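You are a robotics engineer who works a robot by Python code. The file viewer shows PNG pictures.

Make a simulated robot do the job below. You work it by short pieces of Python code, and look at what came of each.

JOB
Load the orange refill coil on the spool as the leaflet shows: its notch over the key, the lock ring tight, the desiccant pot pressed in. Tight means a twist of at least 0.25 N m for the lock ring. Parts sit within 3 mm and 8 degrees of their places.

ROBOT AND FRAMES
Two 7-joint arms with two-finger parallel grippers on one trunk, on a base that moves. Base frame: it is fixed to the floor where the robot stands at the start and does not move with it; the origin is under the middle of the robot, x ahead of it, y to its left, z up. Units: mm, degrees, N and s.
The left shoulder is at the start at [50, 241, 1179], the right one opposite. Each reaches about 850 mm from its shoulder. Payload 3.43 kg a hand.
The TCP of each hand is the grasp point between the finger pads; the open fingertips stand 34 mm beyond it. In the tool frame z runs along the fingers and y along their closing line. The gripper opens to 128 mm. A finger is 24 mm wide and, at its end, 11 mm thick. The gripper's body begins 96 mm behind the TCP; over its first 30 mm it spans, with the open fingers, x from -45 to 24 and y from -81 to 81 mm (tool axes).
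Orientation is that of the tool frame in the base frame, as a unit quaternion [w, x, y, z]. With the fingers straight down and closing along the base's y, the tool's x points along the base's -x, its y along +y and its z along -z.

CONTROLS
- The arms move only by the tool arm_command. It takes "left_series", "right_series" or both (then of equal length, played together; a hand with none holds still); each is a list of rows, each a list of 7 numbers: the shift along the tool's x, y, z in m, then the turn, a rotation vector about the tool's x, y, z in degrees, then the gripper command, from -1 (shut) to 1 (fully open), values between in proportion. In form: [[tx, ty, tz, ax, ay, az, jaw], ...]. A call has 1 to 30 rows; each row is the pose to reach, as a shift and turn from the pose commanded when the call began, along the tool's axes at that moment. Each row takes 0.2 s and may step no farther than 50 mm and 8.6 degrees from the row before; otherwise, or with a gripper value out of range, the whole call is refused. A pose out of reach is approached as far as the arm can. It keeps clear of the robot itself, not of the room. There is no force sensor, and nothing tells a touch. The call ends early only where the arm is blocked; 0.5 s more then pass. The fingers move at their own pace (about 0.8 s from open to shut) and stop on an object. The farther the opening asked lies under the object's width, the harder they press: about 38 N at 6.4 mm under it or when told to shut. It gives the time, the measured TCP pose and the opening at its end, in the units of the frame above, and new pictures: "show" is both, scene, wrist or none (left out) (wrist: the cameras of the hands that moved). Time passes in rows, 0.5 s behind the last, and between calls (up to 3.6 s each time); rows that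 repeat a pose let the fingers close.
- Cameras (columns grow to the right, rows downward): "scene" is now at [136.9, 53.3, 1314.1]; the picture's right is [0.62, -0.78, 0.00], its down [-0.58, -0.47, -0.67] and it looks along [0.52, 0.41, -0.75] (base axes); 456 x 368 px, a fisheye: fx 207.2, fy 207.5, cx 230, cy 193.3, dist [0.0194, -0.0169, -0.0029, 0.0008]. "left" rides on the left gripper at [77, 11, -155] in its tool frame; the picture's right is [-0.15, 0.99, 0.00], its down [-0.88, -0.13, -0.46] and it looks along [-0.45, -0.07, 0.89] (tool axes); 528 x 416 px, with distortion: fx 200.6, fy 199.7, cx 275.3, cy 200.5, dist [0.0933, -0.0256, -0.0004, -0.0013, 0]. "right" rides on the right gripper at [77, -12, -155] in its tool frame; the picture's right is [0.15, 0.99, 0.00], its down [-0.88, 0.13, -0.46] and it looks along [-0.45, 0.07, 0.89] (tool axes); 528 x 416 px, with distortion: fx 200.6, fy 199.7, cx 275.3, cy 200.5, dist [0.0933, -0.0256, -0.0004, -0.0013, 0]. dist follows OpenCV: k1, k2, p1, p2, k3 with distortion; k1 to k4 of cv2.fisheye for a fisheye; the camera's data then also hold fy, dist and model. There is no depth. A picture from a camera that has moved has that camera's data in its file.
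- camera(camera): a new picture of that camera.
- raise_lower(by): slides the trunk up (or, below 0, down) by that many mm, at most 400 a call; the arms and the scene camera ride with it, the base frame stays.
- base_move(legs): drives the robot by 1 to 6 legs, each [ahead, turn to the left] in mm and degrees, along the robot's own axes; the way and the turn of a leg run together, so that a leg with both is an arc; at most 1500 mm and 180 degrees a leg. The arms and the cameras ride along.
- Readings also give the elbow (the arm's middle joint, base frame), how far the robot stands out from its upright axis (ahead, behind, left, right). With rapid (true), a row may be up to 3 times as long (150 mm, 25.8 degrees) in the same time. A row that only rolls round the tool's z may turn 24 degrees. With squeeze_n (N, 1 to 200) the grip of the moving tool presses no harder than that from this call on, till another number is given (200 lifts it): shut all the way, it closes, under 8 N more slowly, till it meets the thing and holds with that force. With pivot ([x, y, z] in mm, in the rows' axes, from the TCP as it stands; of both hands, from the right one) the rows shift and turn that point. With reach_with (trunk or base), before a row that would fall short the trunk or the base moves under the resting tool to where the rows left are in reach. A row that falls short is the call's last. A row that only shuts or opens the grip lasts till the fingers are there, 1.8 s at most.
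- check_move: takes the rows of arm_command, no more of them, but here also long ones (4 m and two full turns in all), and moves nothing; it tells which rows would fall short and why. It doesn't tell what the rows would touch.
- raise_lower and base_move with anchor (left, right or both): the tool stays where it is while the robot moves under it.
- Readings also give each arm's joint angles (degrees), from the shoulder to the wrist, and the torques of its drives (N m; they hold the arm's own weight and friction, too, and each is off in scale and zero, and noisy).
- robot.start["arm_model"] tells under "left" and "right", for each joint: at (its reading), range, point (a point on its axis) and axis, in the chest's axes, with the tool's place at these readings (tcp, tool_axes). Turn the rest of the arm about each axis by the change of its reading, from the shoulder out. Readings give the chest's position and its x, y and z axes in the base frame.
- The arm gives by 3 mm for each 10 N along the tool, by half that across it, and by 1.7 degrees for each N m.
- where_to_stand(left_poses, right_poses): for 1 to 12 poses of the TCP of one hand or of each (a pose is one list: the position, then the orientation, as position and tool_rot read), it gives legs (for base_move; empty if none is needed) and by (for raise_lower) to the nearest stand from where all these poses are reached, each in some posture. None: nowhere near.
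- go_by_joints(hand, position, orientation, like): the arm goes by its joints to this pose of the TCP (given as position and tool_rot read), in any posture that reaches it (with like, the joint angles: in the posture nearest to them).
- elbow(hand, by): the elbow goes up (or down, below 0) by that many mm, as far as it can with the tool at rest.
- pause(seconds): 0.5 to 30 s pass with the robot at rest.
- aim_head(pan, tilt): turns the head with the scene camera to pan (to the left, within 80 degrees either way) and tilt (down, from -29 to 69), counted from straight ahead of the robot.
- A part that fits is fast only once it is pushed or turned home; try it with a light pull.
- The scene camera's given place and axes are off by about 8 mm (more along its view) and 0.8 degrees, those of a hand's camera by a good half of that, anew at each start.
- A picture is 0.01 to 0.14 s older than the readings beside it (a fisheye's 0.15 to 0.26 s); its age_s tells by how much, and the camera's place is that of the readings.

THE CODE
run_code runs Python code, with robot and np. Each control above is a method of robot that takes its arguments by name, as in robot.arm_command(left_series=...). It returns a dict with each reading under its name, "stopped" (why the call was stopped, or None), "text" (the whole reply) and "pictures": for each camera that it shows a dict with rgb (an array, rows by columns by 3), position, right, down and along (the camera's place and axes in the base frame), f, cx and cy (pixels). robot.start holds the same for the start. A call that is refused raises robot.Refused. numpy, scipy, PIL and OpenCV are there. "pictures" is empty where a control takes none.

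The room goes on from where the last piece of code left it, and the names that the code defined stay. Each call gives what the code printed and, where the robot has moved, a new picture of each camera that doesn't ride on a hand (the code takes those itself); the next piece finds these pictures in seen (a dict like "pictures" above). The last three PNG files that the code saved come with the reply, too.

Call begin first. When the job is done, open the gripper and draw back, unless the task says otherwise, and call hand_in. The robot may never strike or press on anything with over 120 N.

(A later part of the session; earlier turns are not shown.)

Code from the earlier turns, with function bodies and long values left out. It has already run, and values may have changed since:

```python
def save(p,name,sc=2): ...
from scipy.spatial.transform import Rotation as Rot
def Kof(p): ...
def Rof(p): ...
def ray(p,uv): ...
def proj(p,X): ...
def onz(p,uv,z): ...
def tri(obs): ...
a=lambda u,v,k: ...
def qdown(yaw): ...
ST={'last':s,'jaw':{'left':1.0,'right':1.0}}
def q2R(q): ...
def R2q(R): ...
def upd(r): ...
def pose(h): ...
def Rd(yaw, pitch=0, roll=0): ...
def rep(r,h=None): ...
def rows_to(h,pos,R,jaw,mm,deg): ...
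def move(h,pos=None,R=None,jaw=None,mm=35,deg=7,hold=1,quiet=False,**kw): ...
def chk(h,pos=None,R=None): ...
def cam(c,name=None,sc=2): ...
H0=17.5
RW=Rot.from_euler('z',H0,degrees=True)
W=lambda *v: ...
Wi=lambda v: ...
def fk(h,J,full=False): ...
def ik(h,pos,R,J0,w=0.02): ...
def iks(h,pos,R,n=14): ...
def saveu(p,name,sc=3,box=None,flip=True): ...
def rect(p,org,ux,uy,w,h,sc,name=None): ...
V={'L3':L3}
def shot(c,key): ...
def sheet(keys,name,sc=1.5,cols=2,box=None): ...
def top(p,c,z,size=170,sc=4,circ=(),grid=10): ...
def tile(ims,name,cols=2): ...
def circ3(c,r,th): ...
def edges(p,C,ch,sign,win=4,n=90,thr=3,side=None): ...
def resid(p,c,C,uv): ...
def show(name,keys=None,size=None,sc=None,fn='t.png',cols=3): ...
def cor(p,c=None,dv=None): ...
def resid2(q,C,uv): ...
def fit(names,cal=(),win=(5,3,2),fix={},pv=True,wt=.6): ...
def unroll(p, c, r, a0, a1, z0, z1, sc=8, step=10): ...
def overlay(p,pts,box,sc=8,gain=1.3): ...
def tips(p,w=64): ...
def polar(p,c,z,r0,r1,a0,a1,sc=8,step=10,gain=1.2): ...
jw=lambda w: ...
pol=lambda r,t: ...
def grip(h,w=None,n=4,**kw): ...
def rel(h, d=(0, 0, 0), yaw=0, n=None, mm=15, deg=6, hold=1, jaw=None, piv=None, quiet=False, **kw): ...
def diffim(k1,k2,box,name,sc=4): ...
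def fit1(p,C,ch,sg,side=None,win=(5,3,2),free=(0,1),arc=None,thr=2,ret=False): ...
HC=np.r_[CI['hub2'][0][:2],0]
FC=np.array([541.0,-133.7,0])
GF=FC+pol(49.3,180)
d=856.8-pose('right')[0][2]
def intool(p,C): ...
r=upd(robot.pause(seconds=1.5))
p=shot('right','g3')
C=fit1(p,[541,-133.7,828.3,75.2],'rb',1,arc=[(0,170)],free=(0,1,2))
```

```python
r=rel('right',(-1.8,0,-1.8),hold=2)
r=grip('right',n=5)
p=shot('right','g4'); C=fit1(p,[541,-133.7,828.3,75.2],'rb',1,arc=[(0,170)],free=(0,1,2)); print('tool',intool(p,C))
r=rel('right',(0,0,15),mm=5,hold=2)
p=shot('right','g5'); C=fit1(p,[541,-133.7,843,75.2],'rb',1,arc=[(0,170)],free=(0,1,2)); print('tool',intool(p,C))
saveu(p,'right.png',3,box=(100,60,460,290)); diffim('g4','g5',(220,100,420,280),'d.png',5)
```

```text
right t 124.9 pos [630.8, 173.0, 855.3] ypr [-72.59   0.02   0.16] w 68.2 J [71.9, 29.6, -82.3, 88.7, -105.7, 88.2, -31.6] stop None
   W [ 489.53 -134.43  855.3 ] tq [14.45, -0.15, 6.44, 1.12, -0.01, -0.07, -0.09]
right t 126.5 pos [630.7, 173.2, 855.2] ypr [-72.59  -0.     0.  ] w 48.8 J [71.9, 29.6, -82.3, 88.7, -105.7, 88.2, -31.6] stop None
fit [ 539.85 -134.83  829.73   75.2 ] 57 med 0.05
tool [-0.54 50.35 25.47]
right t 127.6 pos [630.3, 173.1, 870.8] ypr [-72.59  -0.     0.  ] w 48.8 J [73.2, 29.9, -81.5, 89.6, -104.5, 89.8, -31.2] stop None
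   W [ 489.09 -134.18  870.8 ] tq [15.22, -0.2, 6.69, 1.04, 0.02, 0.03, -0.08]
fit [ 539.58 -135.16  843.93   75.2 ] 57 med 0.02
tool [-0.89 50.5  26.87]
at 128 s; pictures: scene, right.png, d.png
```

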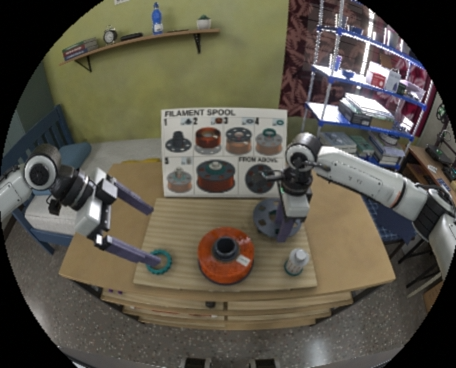

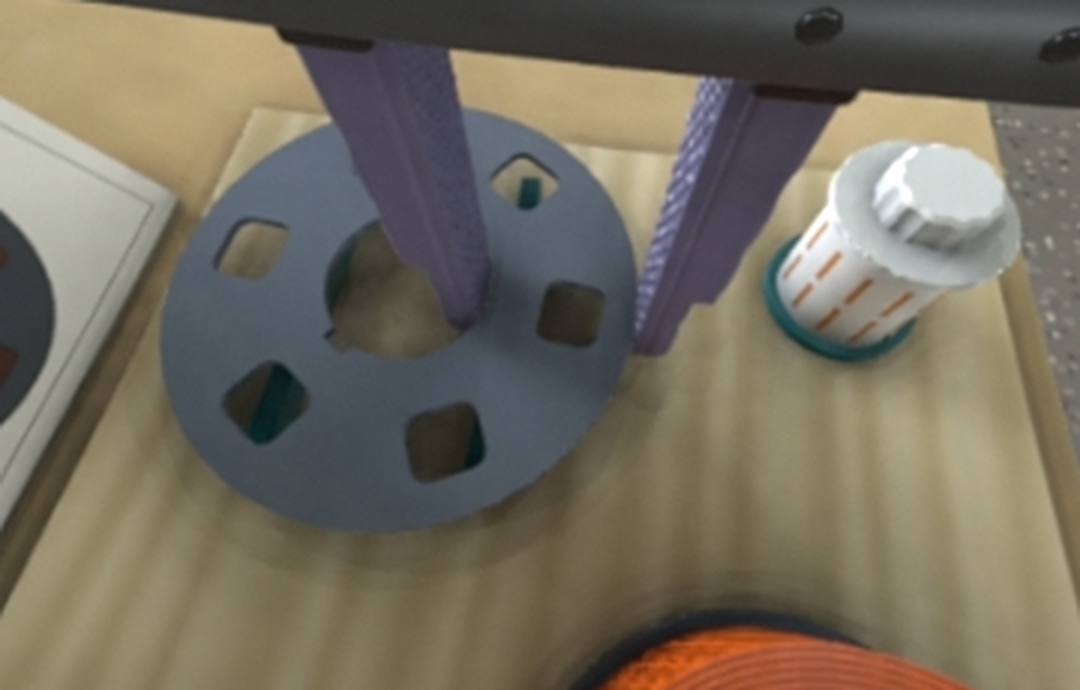

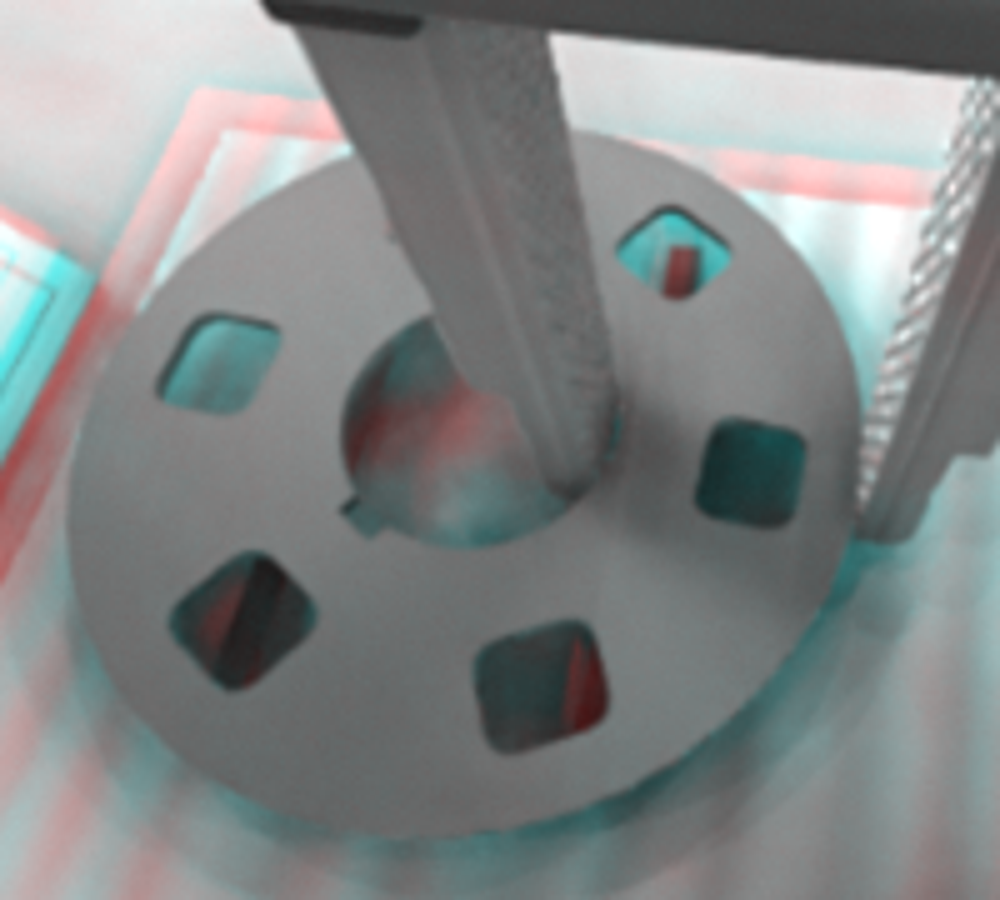

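```python
r=rel('right',(0,0,75),mm=15,hold=0,quiet=True)
FT=np.array([-0.8,50.4,26.6])
def place(h,pt,Cw,R,**kw): return move(h,W(Cw)-R.apply(pt),R,**kw)
# turn on the way, keeping clear of the pot and the leaflet
place('right',FT,[480,-50,925],Rd(H0-45),mm=15,deg=5,hold=0,quiet=True)
place('right',FT,[HC[0],HC[1],915],Rd(H0+0.5),mm=15,deg=5,hold=3)
p=shot('right','g6'); saveu(p,'right.png',4,box=(200,80,440,290))
zf=(p['tcp']+p['Rt'].apply(FT))[2]
C=fit1(p,[HC[0],HC[1],zf,75.2],'rb',1,arc=[(90,260)],free=(0,1,2)); print('tool',intool(p,C))
tile([top(cor(p),C,C[2],170,4,circ=[26.4,75.2]),top(cor(p),HC,887.2,85,8,circ=[21.9,26])],'t.png')
q=shot('left','v4'); saveu(q,'left.png',4,box=(160,50,400,260))
```

```text
right t 134.1 pos [529.1, 247.1, 942.6] ypr [17.83  0.11 -0.02] w 48.8 J [81.6, 18.9, -82.6, 100.5, -97.1, 96.0, -99.7] stop None
fit [414.74  15.62 914.06  75.2 ] 56 med 0.19
tool [-0.14 48.8  28.53]
at 134 s; pictures: scene, right.png, t.png, left.png
```

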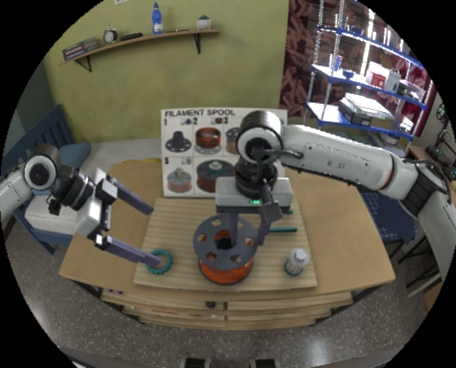

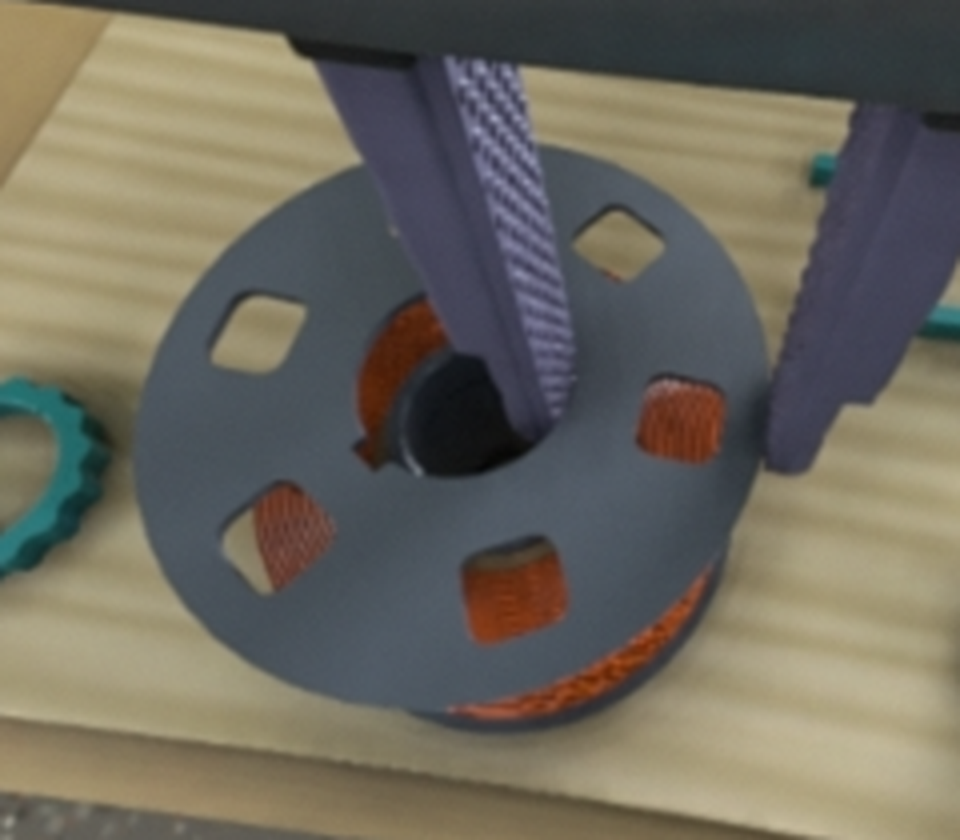

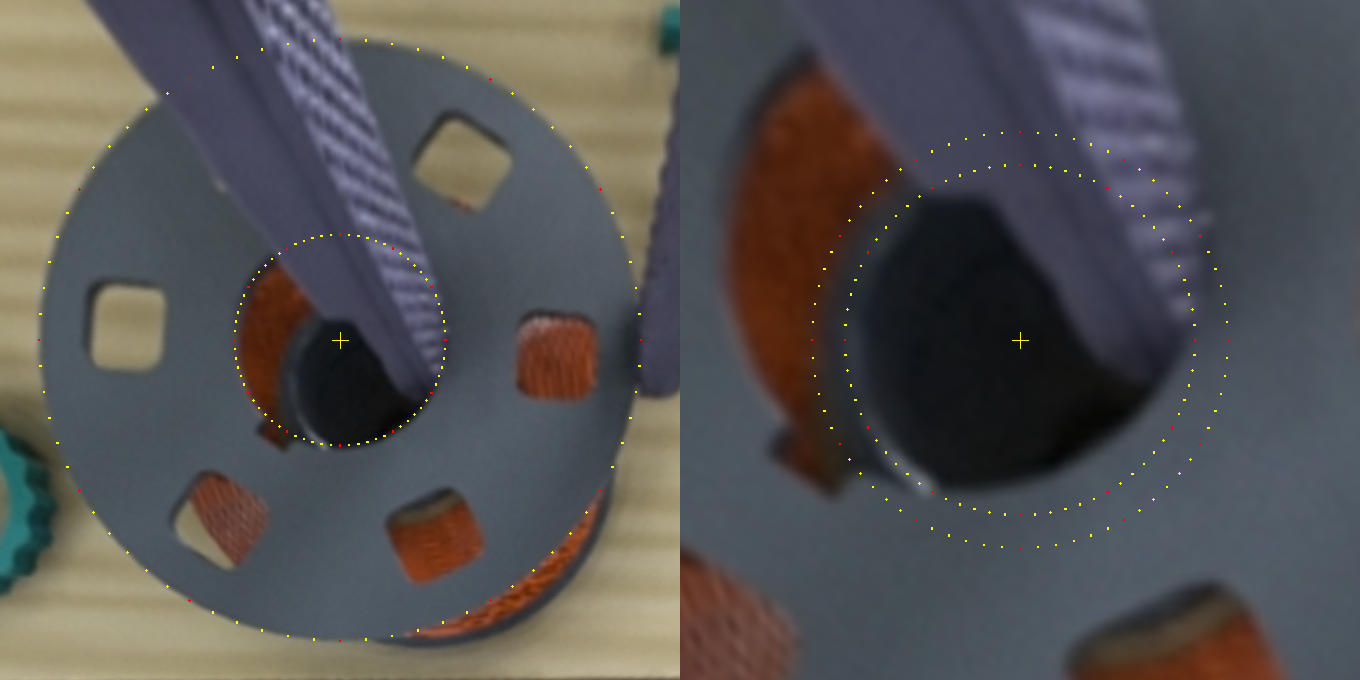

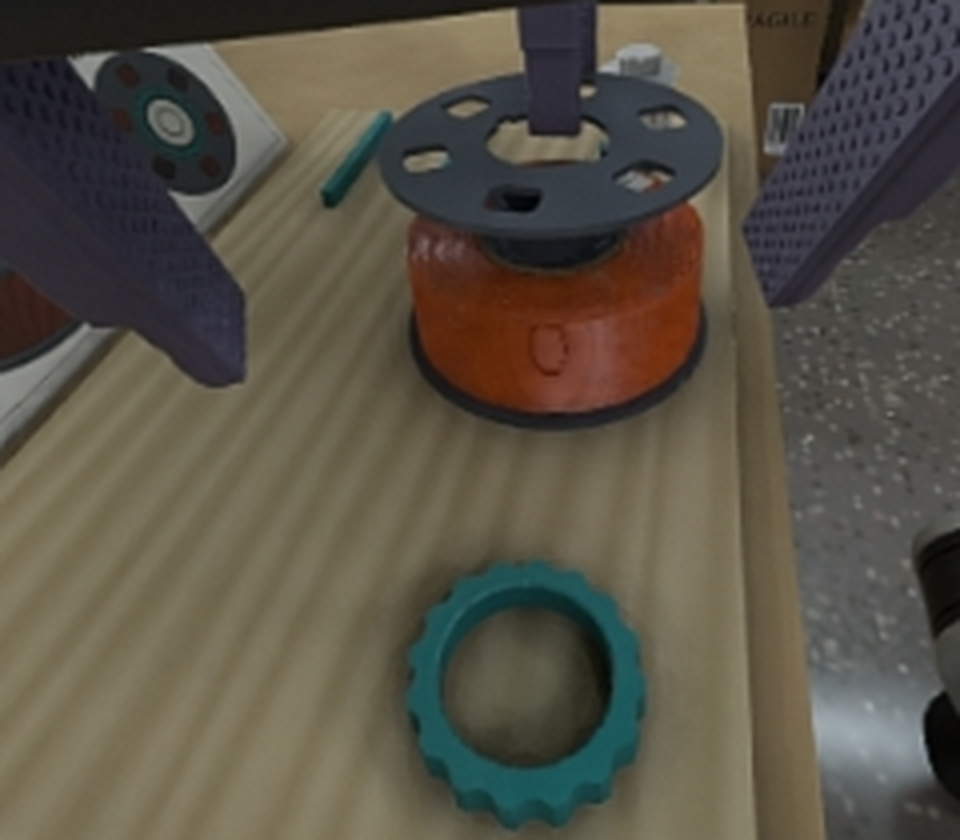

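```python
C=fit1(p,[HC[0],HC[1],zf,75.2],'rb',1,arc=[(45,175),(285,350)],free=(0,1,2)); print('tool',intool(p,C))
Cb=fit1(p,[C[0],C[1],C[2],26.4],'lum',1,arc=[(160,235)],free=(0,1),win=(2,1.5)); print('tool',intool(p,Cb))
FT=intool(p,C)
Rf=Rd(H0+0.5,0,-7)
place('right',FT,[HC[0],HC[1],898],Rf,mm=5,deg=2,hold=4)
def look_fl(key):
    p=shot('right',key); Cw=Wi(p['tcp']+p['Rt'].apply(FT)); 
    N=fit1(p,[HC[0],HC[1],887.2,21.9],'lum',1,arc=[(50,200)],win=(3,2))
    print('flange centre',Cw,'offset from neck',Cw[:2]-N[:2],'tip z',(p['tcp']+p['Rt'].apply([0,24.4,34]))[2])
    tile([top(cor(p),N,887.2,85,8,circ=[21.9,26])],'t.png',1); return p,N
p,N=look_fl('g7')
q=shot('left','v5'); saveu(q,'left.png',7,box=(200,150,330,260))
```

```text
fit [414.97  15.8  913.95  75.2 ] 64 med 0.01
tool [-0.37 48.99 28.63]
fit [414.14  15.95 913.95  26.4 ] 24 med 0.07
tool [ 0.45 49.14 28.63]
right t 135.8 pos [527.7, 250.2, 932.2] ypr [17.98 -0.09 -7.18] w 48.8 J [82.8, 13.1, -86.1, 95.5, -97.8, 100.0, -98.7] stop None
fit [414.26  16.45 887.2   21.9 ] 46 med 0.02
flange centre [414.36  15.22 897.67] offset from neck [ 0.1  -1.22] tip z 895.4164152982088
at 136 s; pictures: scene, t.png, left.png
```

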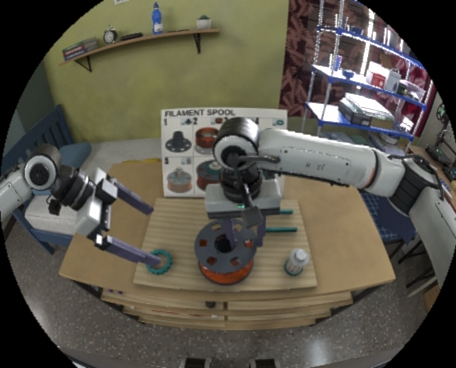

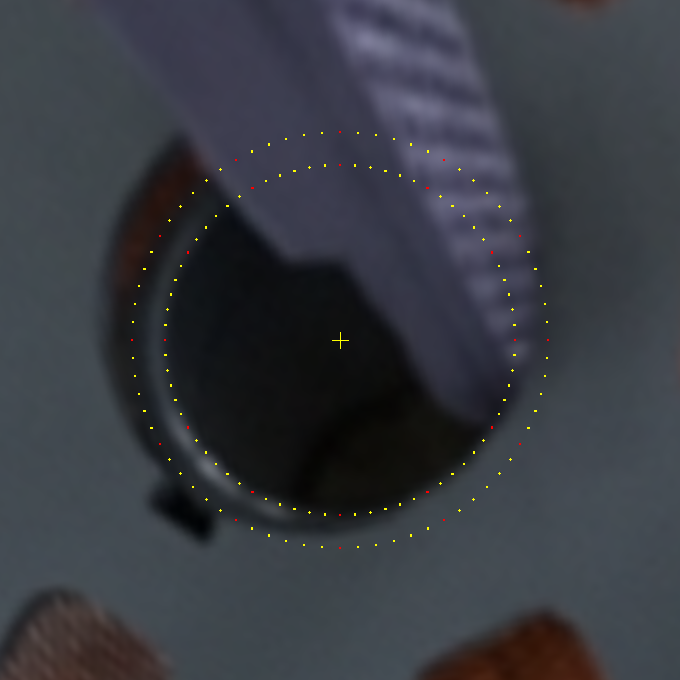

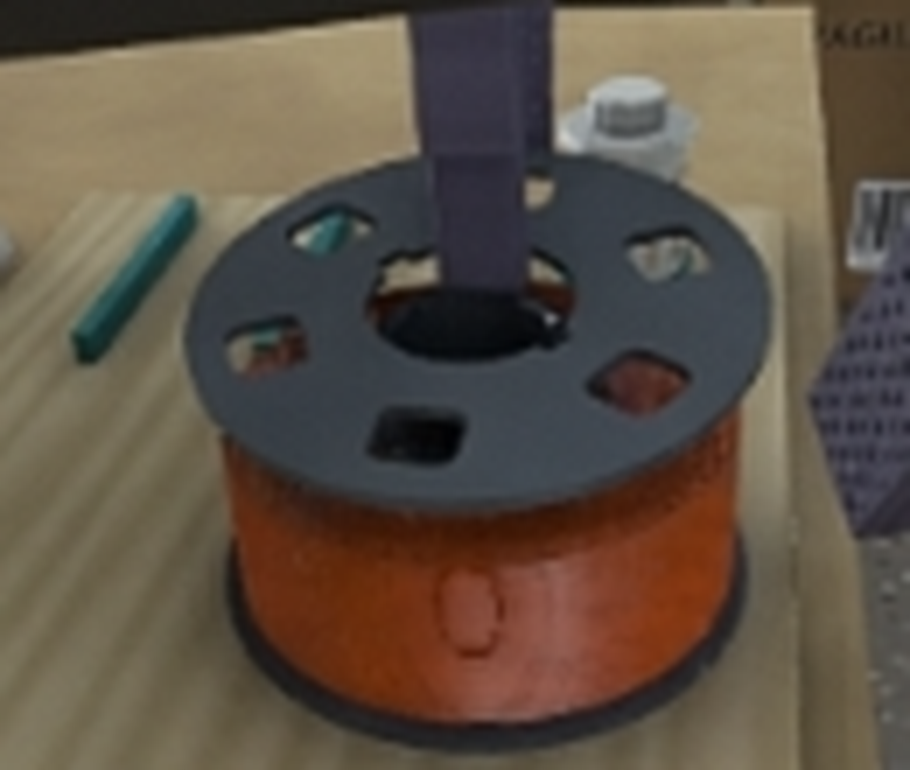

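```python
r=rel('right',(0,2.3,-1),hold=3)
p,N=look_fl('g8')
```

```text
right t 136.7 pos [526.6, 253.1, 930.2] ypr [18.09 -0.1  -7.18] w 48.8 J [82.7, 12.7, -86.2, 95.2, -97.9, 99.9, -98.7] stop None
   W [414.24 -26.7  930.2 ] tq [13.93, 0.06, 6.72, 0.59, -0.05, 0.13, -0.06]
fit [414.41  14.95 887.2   21.9 ] 47 med 0.18
flange centre [414.09  18.32 895.67] offset from neck [-0.31  3.38] tip z 893.4168470277887
at 137 s; pictures: scene, t.png
```

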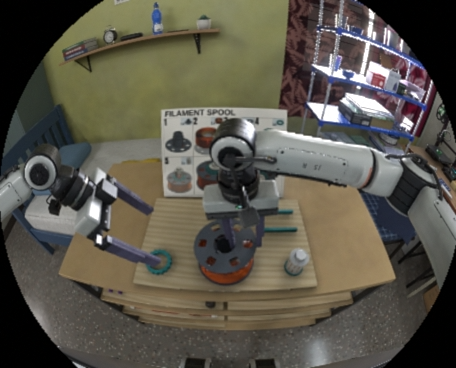

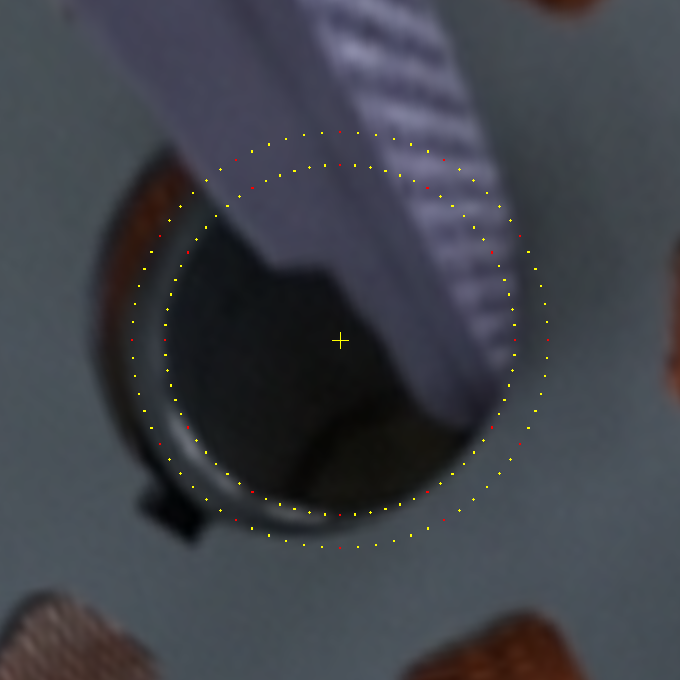

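```python
r=rel('right',(0.2,-1.2,-4),n=3,hold=3)
p,N=look_fl('g9')
q=shot('left','v6'); saveu(q,'left.png',7,box=(200,150,330,260))
```

```text
right t 138.0 pos [528.8, 252.2, 925.7] ypr [18.09 -0.1  -7.18] w 48.8 J [82.3, 12.8, -86.5, 95.0, -98.3, 99.5, -98.9] stop None
   W [416.07 -28.22 925.7 ] tq [14.21, 0.0, 6.56, 0.45, -0.1, 0.14, -0.06]
fit [415.36  16.51 887.2   21.9 ] 45 med 0.13
flange centre [415.92  16.8  891.17] offset from neck [0.57 0.29] tip z 888.9168470277887
at 138 s; pictures: scene, t.png, left.png
```

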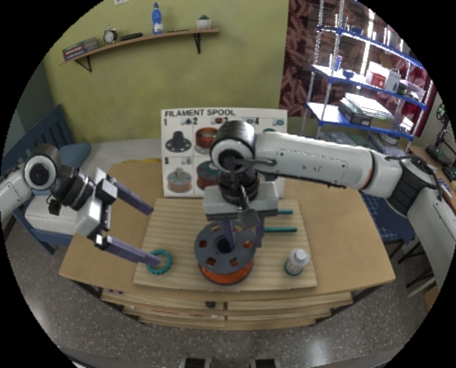

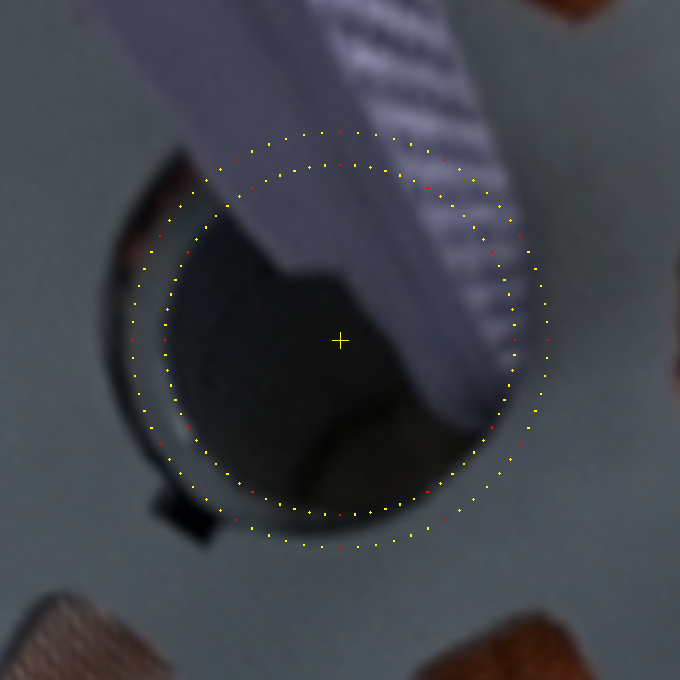

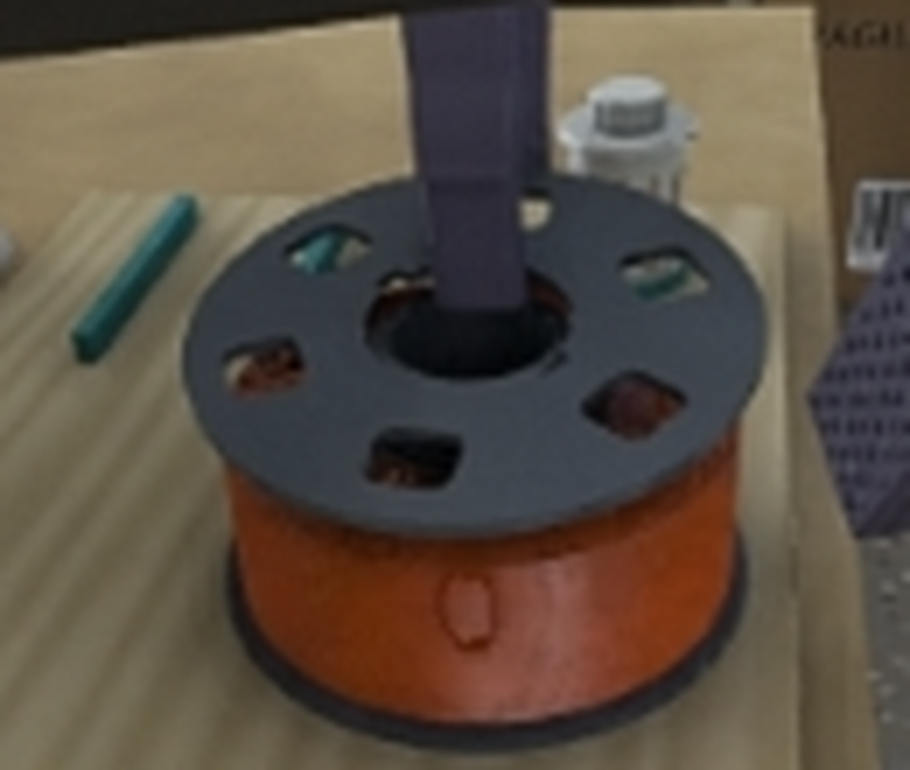

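```python
def tcirc(p,c,r,n=48):
    t=np.arange(n)*2*np.pi/n; return p['tcp']+p['Rt'].apply(np.array(c)+np.c_[r*np.cos(t),r*np.sin(t),0*t])
ims=[overlay(V[k],np.r_[tcirc(V[k],FT,26.4),tcirc(V[k],FT,75.2,90)],(240,100,420,260),5,1.5) for k in('g6','g9')]
tile(ims,'t.png')
ims=[overlay(V[k],np.r_[tcirc(V[k],FT,26.4,24)],(285,155,365,230),11,2) for k in('g6','g9')]
tile(ims,'t2.png')
```

```text
at 138 s; pictures: t.png, t2.png
```

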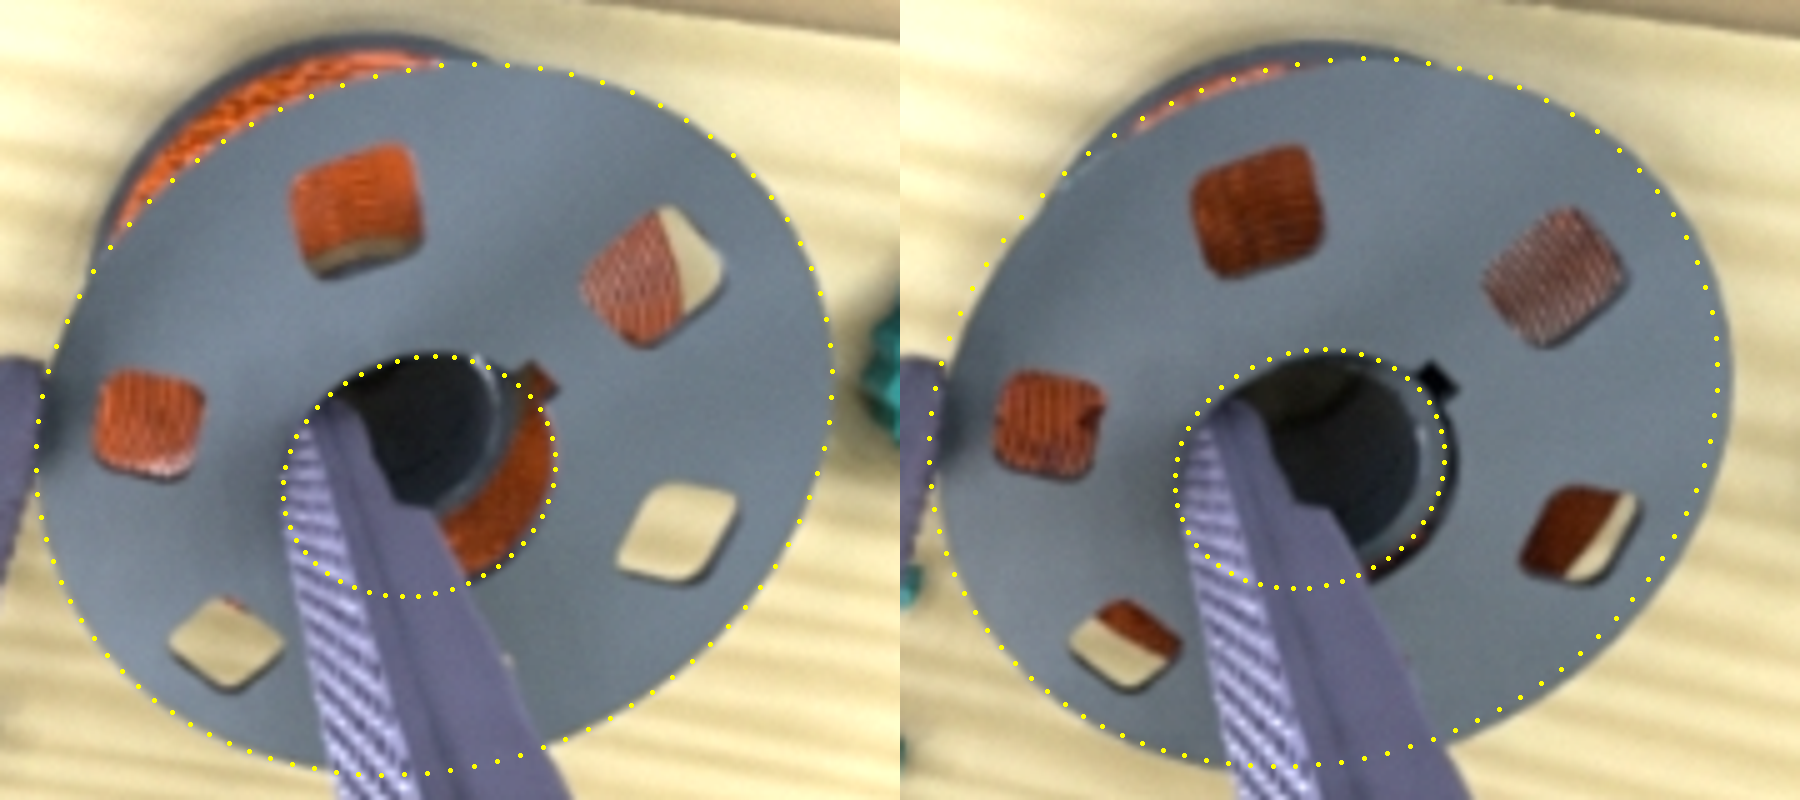

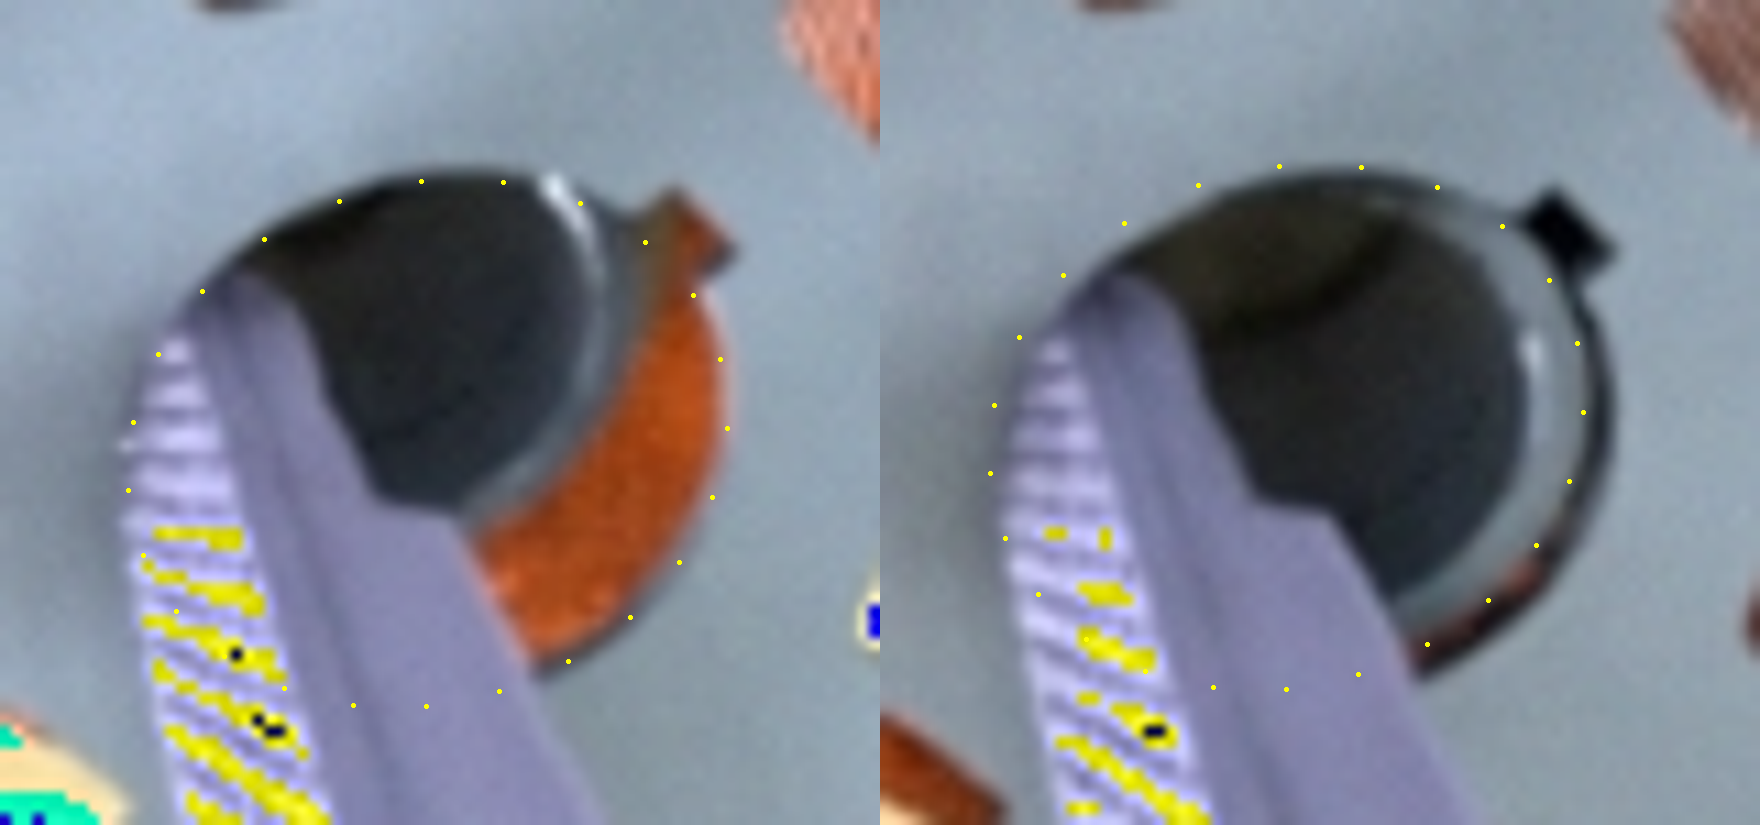

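```python
MT={}
for h in('left','right'):
    ks=[k for k in V if V[k].get('hand')==h]
    T=np.array([V[k]['Rt'].inv().apply(V[k]['position']-V[k]['tcp']) for k in ks])
    Rs=Rot.concatenate([V[k]['Rt'].inv()*Rot.from_matrix(Rof(V[k])) for k in ks]); Rm=Rs.mean()
    print(h,len(ks),T.mean(0),T.std(0),(Rm.inv()*Rs).as_rotvec(degrees=True).std(0))
    MT[h]=(T.mean(0),Rm)
def retool(p):
    t,Rm=MT[p['hand']]; p['tcp_read']=p.get('tcp_read',p['tcp']); p['Rt']=Rot.from_matrix(Rof(p))*Rm.inv(); p['tcp']=p['position']-p['Rt'].apply(t)
for k in V:
    if 'hand' in V[k]: retool(V[k])
def shot(c,key):
    p=cam(c); p=dict(p); p['tcp'],p['Rt']=pose(c); p['hand']=c; retool(p); V[key]=p; return p
for k in('g0','g1','g2','g3','g4','g5','g6','g7','g8','g9'): print(k,Wi(V[k]['tcp']),Wi(V[k]['tcp_read']))
for k,z,arc in(('g4',829,[(0,170)]),('g5',843,[(0,170)]),('g6',914,[(45,175),(285,350)])):
    C=fit1(V[k],[541,-133.7,z,75.2] if k!='g6' else [HC[0],HC[1],z,75.2],'rb',1,arc=arc,free=(0,1,2)); print(k,intool(V[k],C))
FT=intool(V['g6'],C)
for k in('g7','g8','g9'):
    p=V[k]; Cw=Wi(p['tcp']+p['Rt'].apply(FT)); N=fit1(p,[HC[0],HC[1],887.2,21.9],'lum',1,arc=[(50,200)],win=(3,2))
    print(k,Cw,Cw[:2]-N[:2],(p['tcp']+p['Rt'].apply([0,24.4,34]))[2])
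ims=[overlay(V[k],np.r_[tcirc(V[k],FT,26.4,24)],(285,155,365,230),9,1.5) for k in('g6','g9')]
tile(ims,'t2.png')
```

```text
left 22 [  77.77   11.6  -155.06] [1.   1.11 0.71] [0.1  0.05 0.08]
right 20 [  77.42  -11.66 -154.95] [0.69 0.78 0.96] [0.09 0.07 0.07]
g0 [ 490.63 -135.49  878.6 ] [ 490.85 -137.25  878.2 ]
g1 [ 492.15 -130.89  858.89] [ 492.27 -131.41  858.6 ]
g2 [ 491.73 -134.78  857.51] [ 493.26 -134.24  858.4 ]
g3 [ 491.77 -134.7   857.52] [ 493.29 -134.14  858.5 ]
g4 [ 490.02 -134.43  856.71] [ 489.5  -134.21  855.2 ]
g5 [ 489.71 -134.72  871.11] [ 489.09 -134.18  870.8 ]
g6 [414.46 -34.24 941.59] [414.82 -33.18 942.6 ]
g7 [414.16 -29.02 931.61] [414.42 -29.8  932.2 ]
g8 [414.98 -28.01 928.53] [414.24 -26.7  930.2 ]
g9 [416.23 -27.63 926.61] [416.07 -28.22 925.7 ]
fit [ 539.82 -134.82  829.84   75.2 ] 57 med 0.02
g4 [-0.34 49.79 26.9 ]
fit [ 539.61 -135.14  843.86   75.2 ] 57 med 0.02
g5 [-0.4  49.91 27.22]
fit [414.98  15.8  913.94  75.2 ] 64 med 0.02
g6 [-0.65 50.06 27.62]
fit [414.27  16.45 887.2   21.9 ] 46 med 0.02
g7 [414.35  17.24 898.01] [0.08 0.78] 894.8566028116278
fit [414.41  14.95 887.2   21.9 ] 47 med 0.18
g8 [415.1   18.18 894.83] [0.7  3.23] 891.7322446959424
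fit [415.37  16.53 887.2   21.9 ] 45 med 0.13
g9 [416.35  18.63 893.01] [0.97 2.1 ] 889.8577969156213
at 138 s; pictures: t2.png
```

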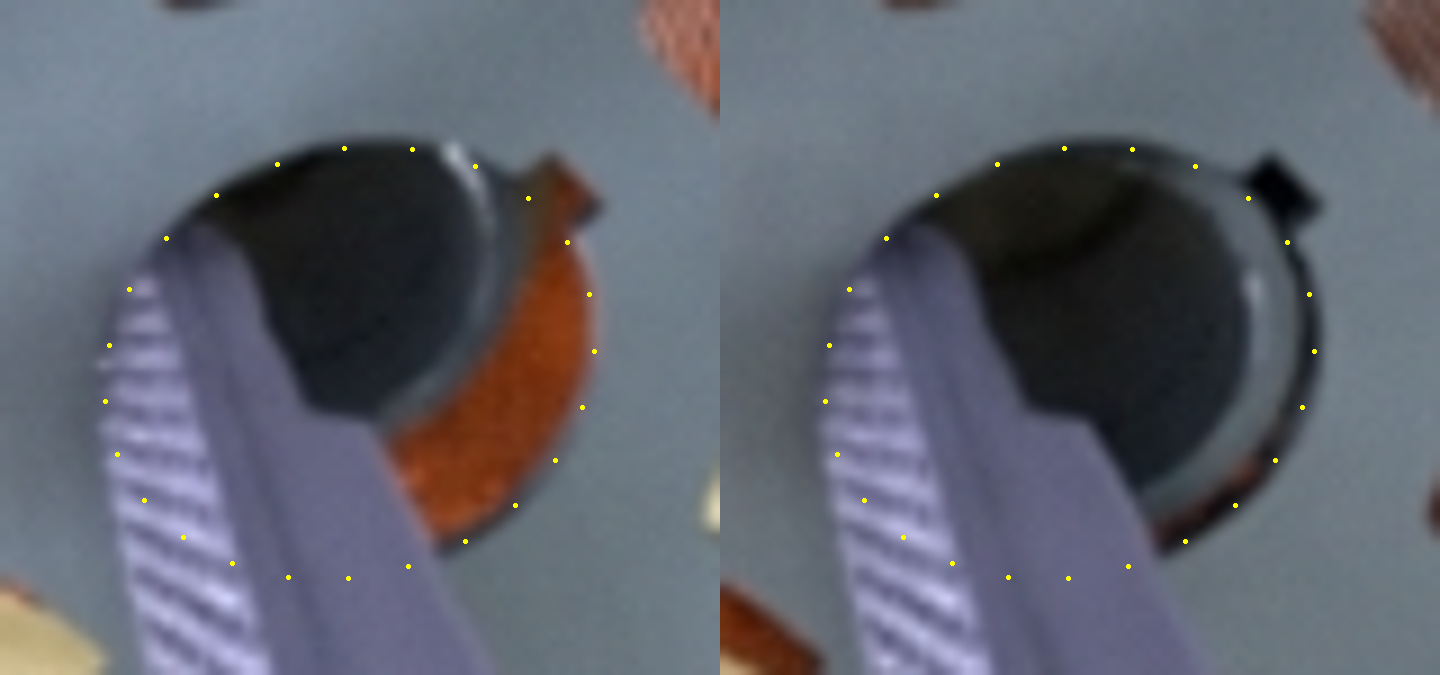

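```python
r=rel('right',(-0.5,-1.6,-1.8),n=2,hold=3)
p,N=look_fl('g10')
overlay(p,np.r_[tcirc(p,FT,27,24)],(285,155,365,230),9,1.5).save('t2.png')
```

```text
right t 139.1 pos [528.6, 251.9, 926.3] ypr [17.87  0.08 -6.86] w 48.8 J [82.2, 13.2, -86.5, 95.5, -98.5, 99.2, -98.7] stop None
   W [415.79 -28.45 926.3 ] tq [12.51, 0.19, 5.28, 0.83, 0.42, 0.61, -0.11]
fit [415.56  16.8  887.2   21.9 ] 45 med 0.15
flange centre [416.41  18.01 893.23] offset from neck [0.85 1.22] tip z 889.9694380687504
at 139 s; pictures: scene, t.png, t2.png
```

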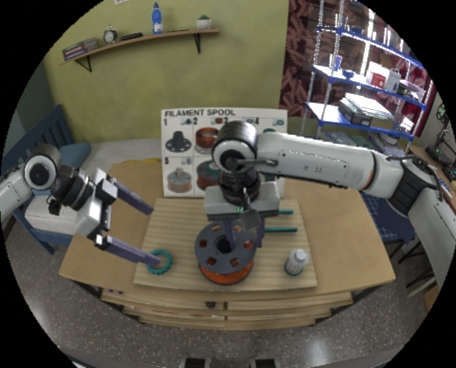

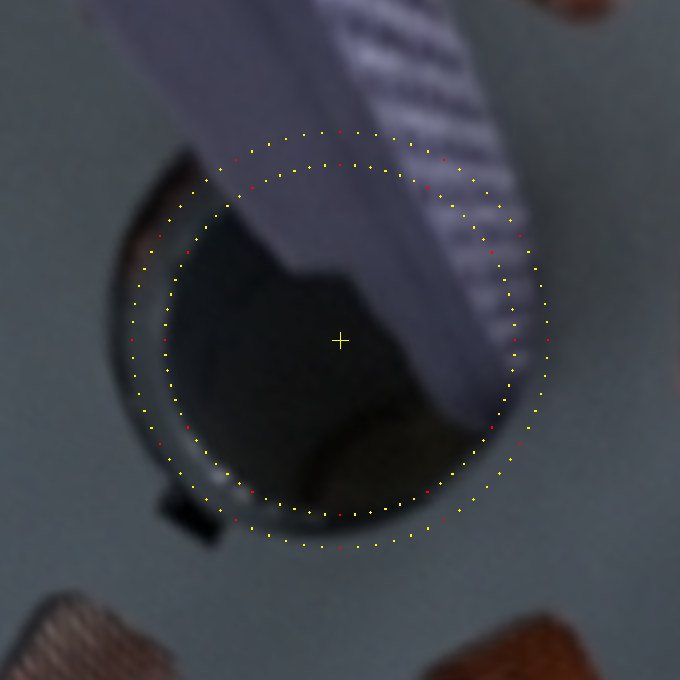

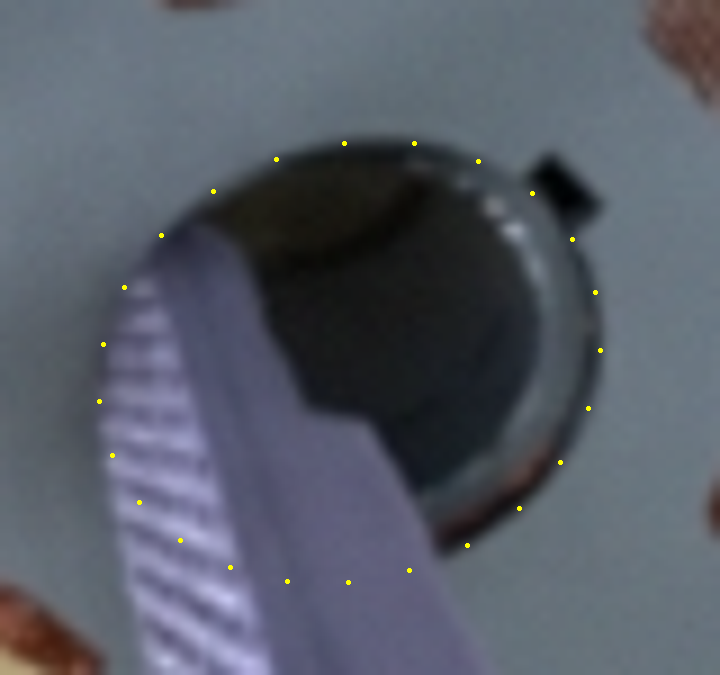

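```python
def turn(h,rv,piv,d=(0,0,0),n=3,hold=2,**kw):
    # rotation vector rv (robot axes, deg) about the tool-frame point piv, plus shift d (robot axes)
    p0,R0_=pose(h); rows=[]; rvt=R0_.inv().apply(RW.apply(rv)); dt=R0_.inv().apply(RW.apply(d)); piv=np.array(piv,float)
    for k in range(1,n+1):
        Rk=Rot.from_rotvec(rvt*k/n,degrees=True); t=piv-Rk.apply(piv)+dt*k/n
        rows.append([float(x) for x in np.r_[t/1000,rvt*k/n,ST['jaw'][h]]])
    r=upd(robot.arm_command(**{h+'_series':rows+[rows[-1]]*hold},**kw)); rep(r,h); print('   W',Wi(pose(h)[0]),'tq',r[h+'_joint torques']); return r
r=rel('right',(0,0.6,1.8),n=1,hold=2)
r=turn('right',(-4,0,0),(0,28,34),n=4)
p,N=look_fl('g11')
overlay(p,np.r_[tcirc(p,FT,27,24)],(285,155,365,230),9,1.5).save('t2.png')
q=shot('left','v7'); saveu(q,'left.png',7,box=(200,150,330,260))
```

```text
right t 139.8 pos [529.2, 250.1, 926.5] ypr [18.09 -0.1  -7.18] w 48.8 J [82.4, 13.0, -86.5, 95.2, -98.2, 99.6, -98.9] stop None
   W [415.82 -30.34 926.5 ] tq [14.59, -0.21, 6.82, 0.68, -0.11, 0.07, -0.04]
right t 141.1 pos [527.2, 253.8, 926.5] ypr [ 18.14  -0.1  -10.79] w 48.8 J [85.5, 9.9, -90.4, 92.5, -95.8, 99.8, -98.1] stop None
   W [415.03 -26.21 926.5 ] tq [13.79, 0.19, 6.81, -0.02, -0.09, 0.14, -0.07]
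fit [415.2   17.07 887.2   21.9 ] 50 med 0.27
flange centre [414.87  17.83 892.23] offset from neck [-0.32  0.77] tip z 890.8162308423919
at 141 s; pictures: scene, t.png, t2.png, left.png
```

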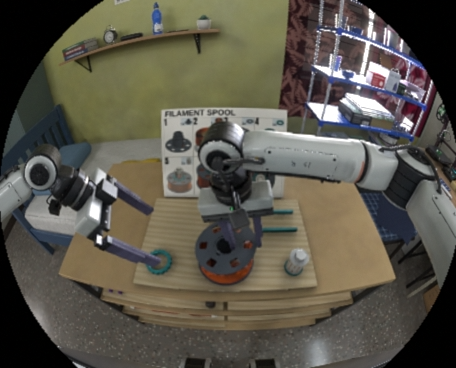

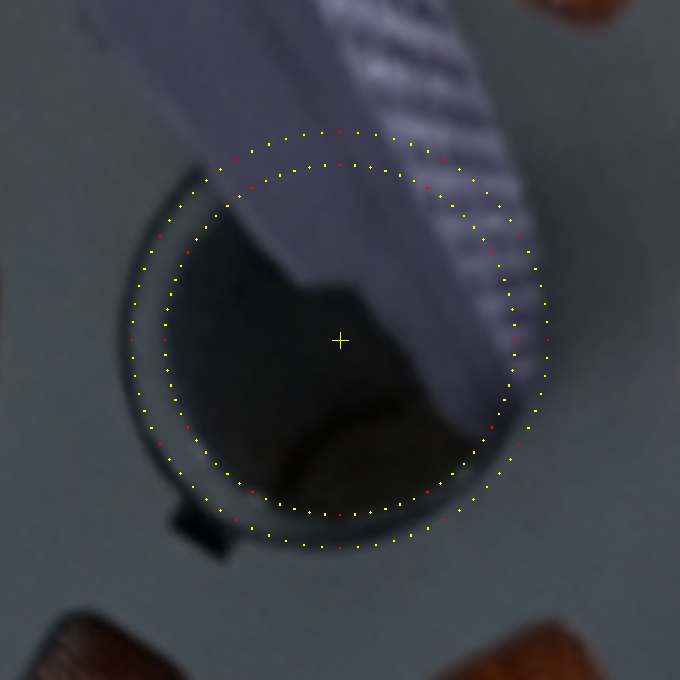

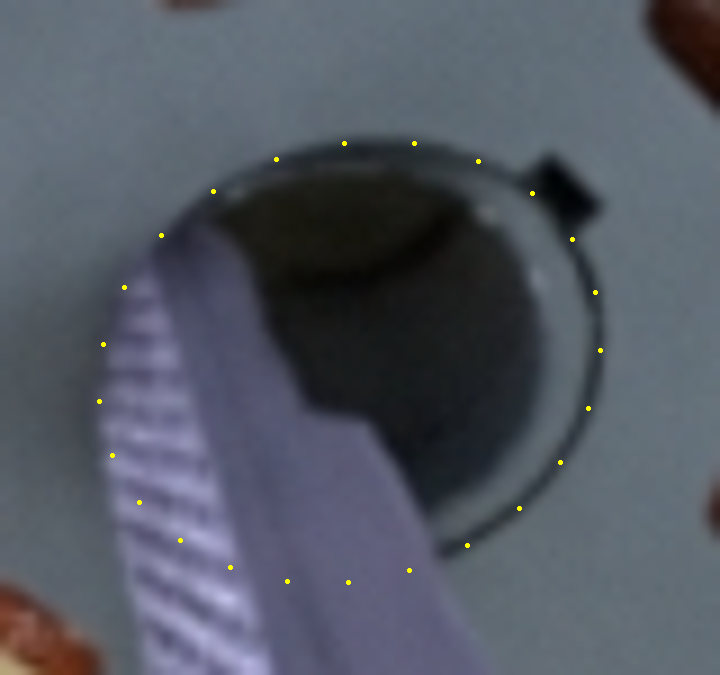

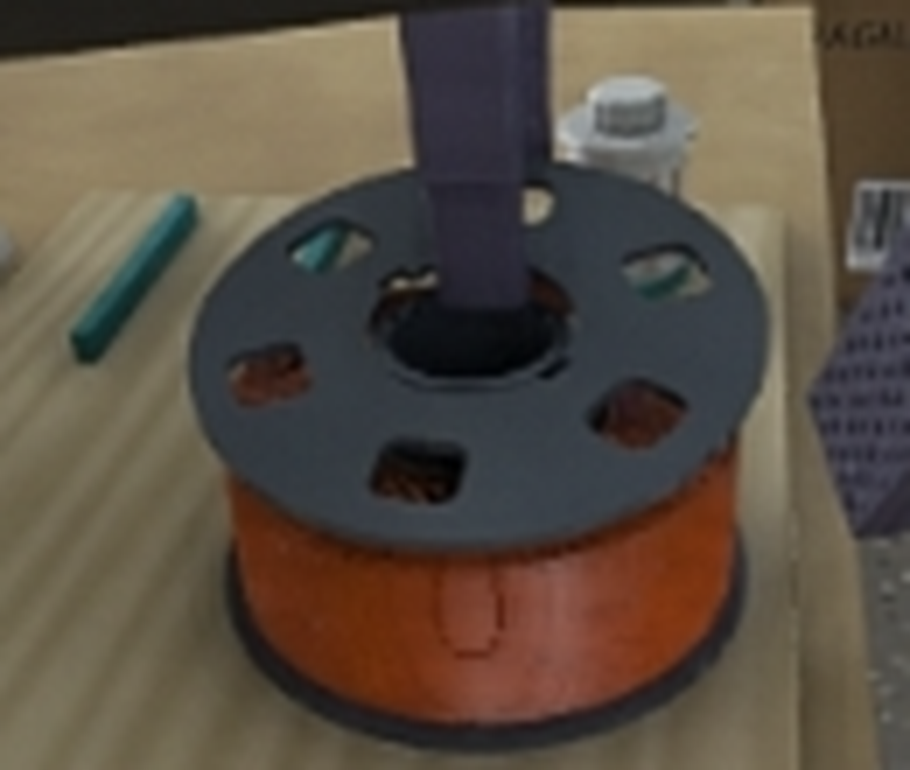

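```python
r=rel('right',(0,-0.5,0),n=1,hold=1)
r=grip('right',58,n=5)
p=shot('right','g12'); saveu(p,'right.png',4,box=(200,80,440,290))
q=shot('left','v8'); saveu(q,'left.png',7,box=(200,150,330,260))
```

```text
right t 141.6 pos [527.7, 253.2, 927.8] ypr [ 18.02  -0.2  -10.78] w 48.8 J [85.5, 10.1, -90.3, 92.7, -95.8, 99.7, -98.1] stop None
   W [415.32 -26.94 927.8 ] tq [13.71, 0.12, 6.45, 0.33, -0.1, 0.36, -0.08]
right t 143.0 pos [527.6, 253.5, 928.3] ypr [ 18.13  -0.23 -10.89] w 57.8 J [85.6, 9.9, -90.4, 92.5, -95.7, 99.9, -98.1] stop None
at 143 s; pictures: scene, right.png, left.png
```

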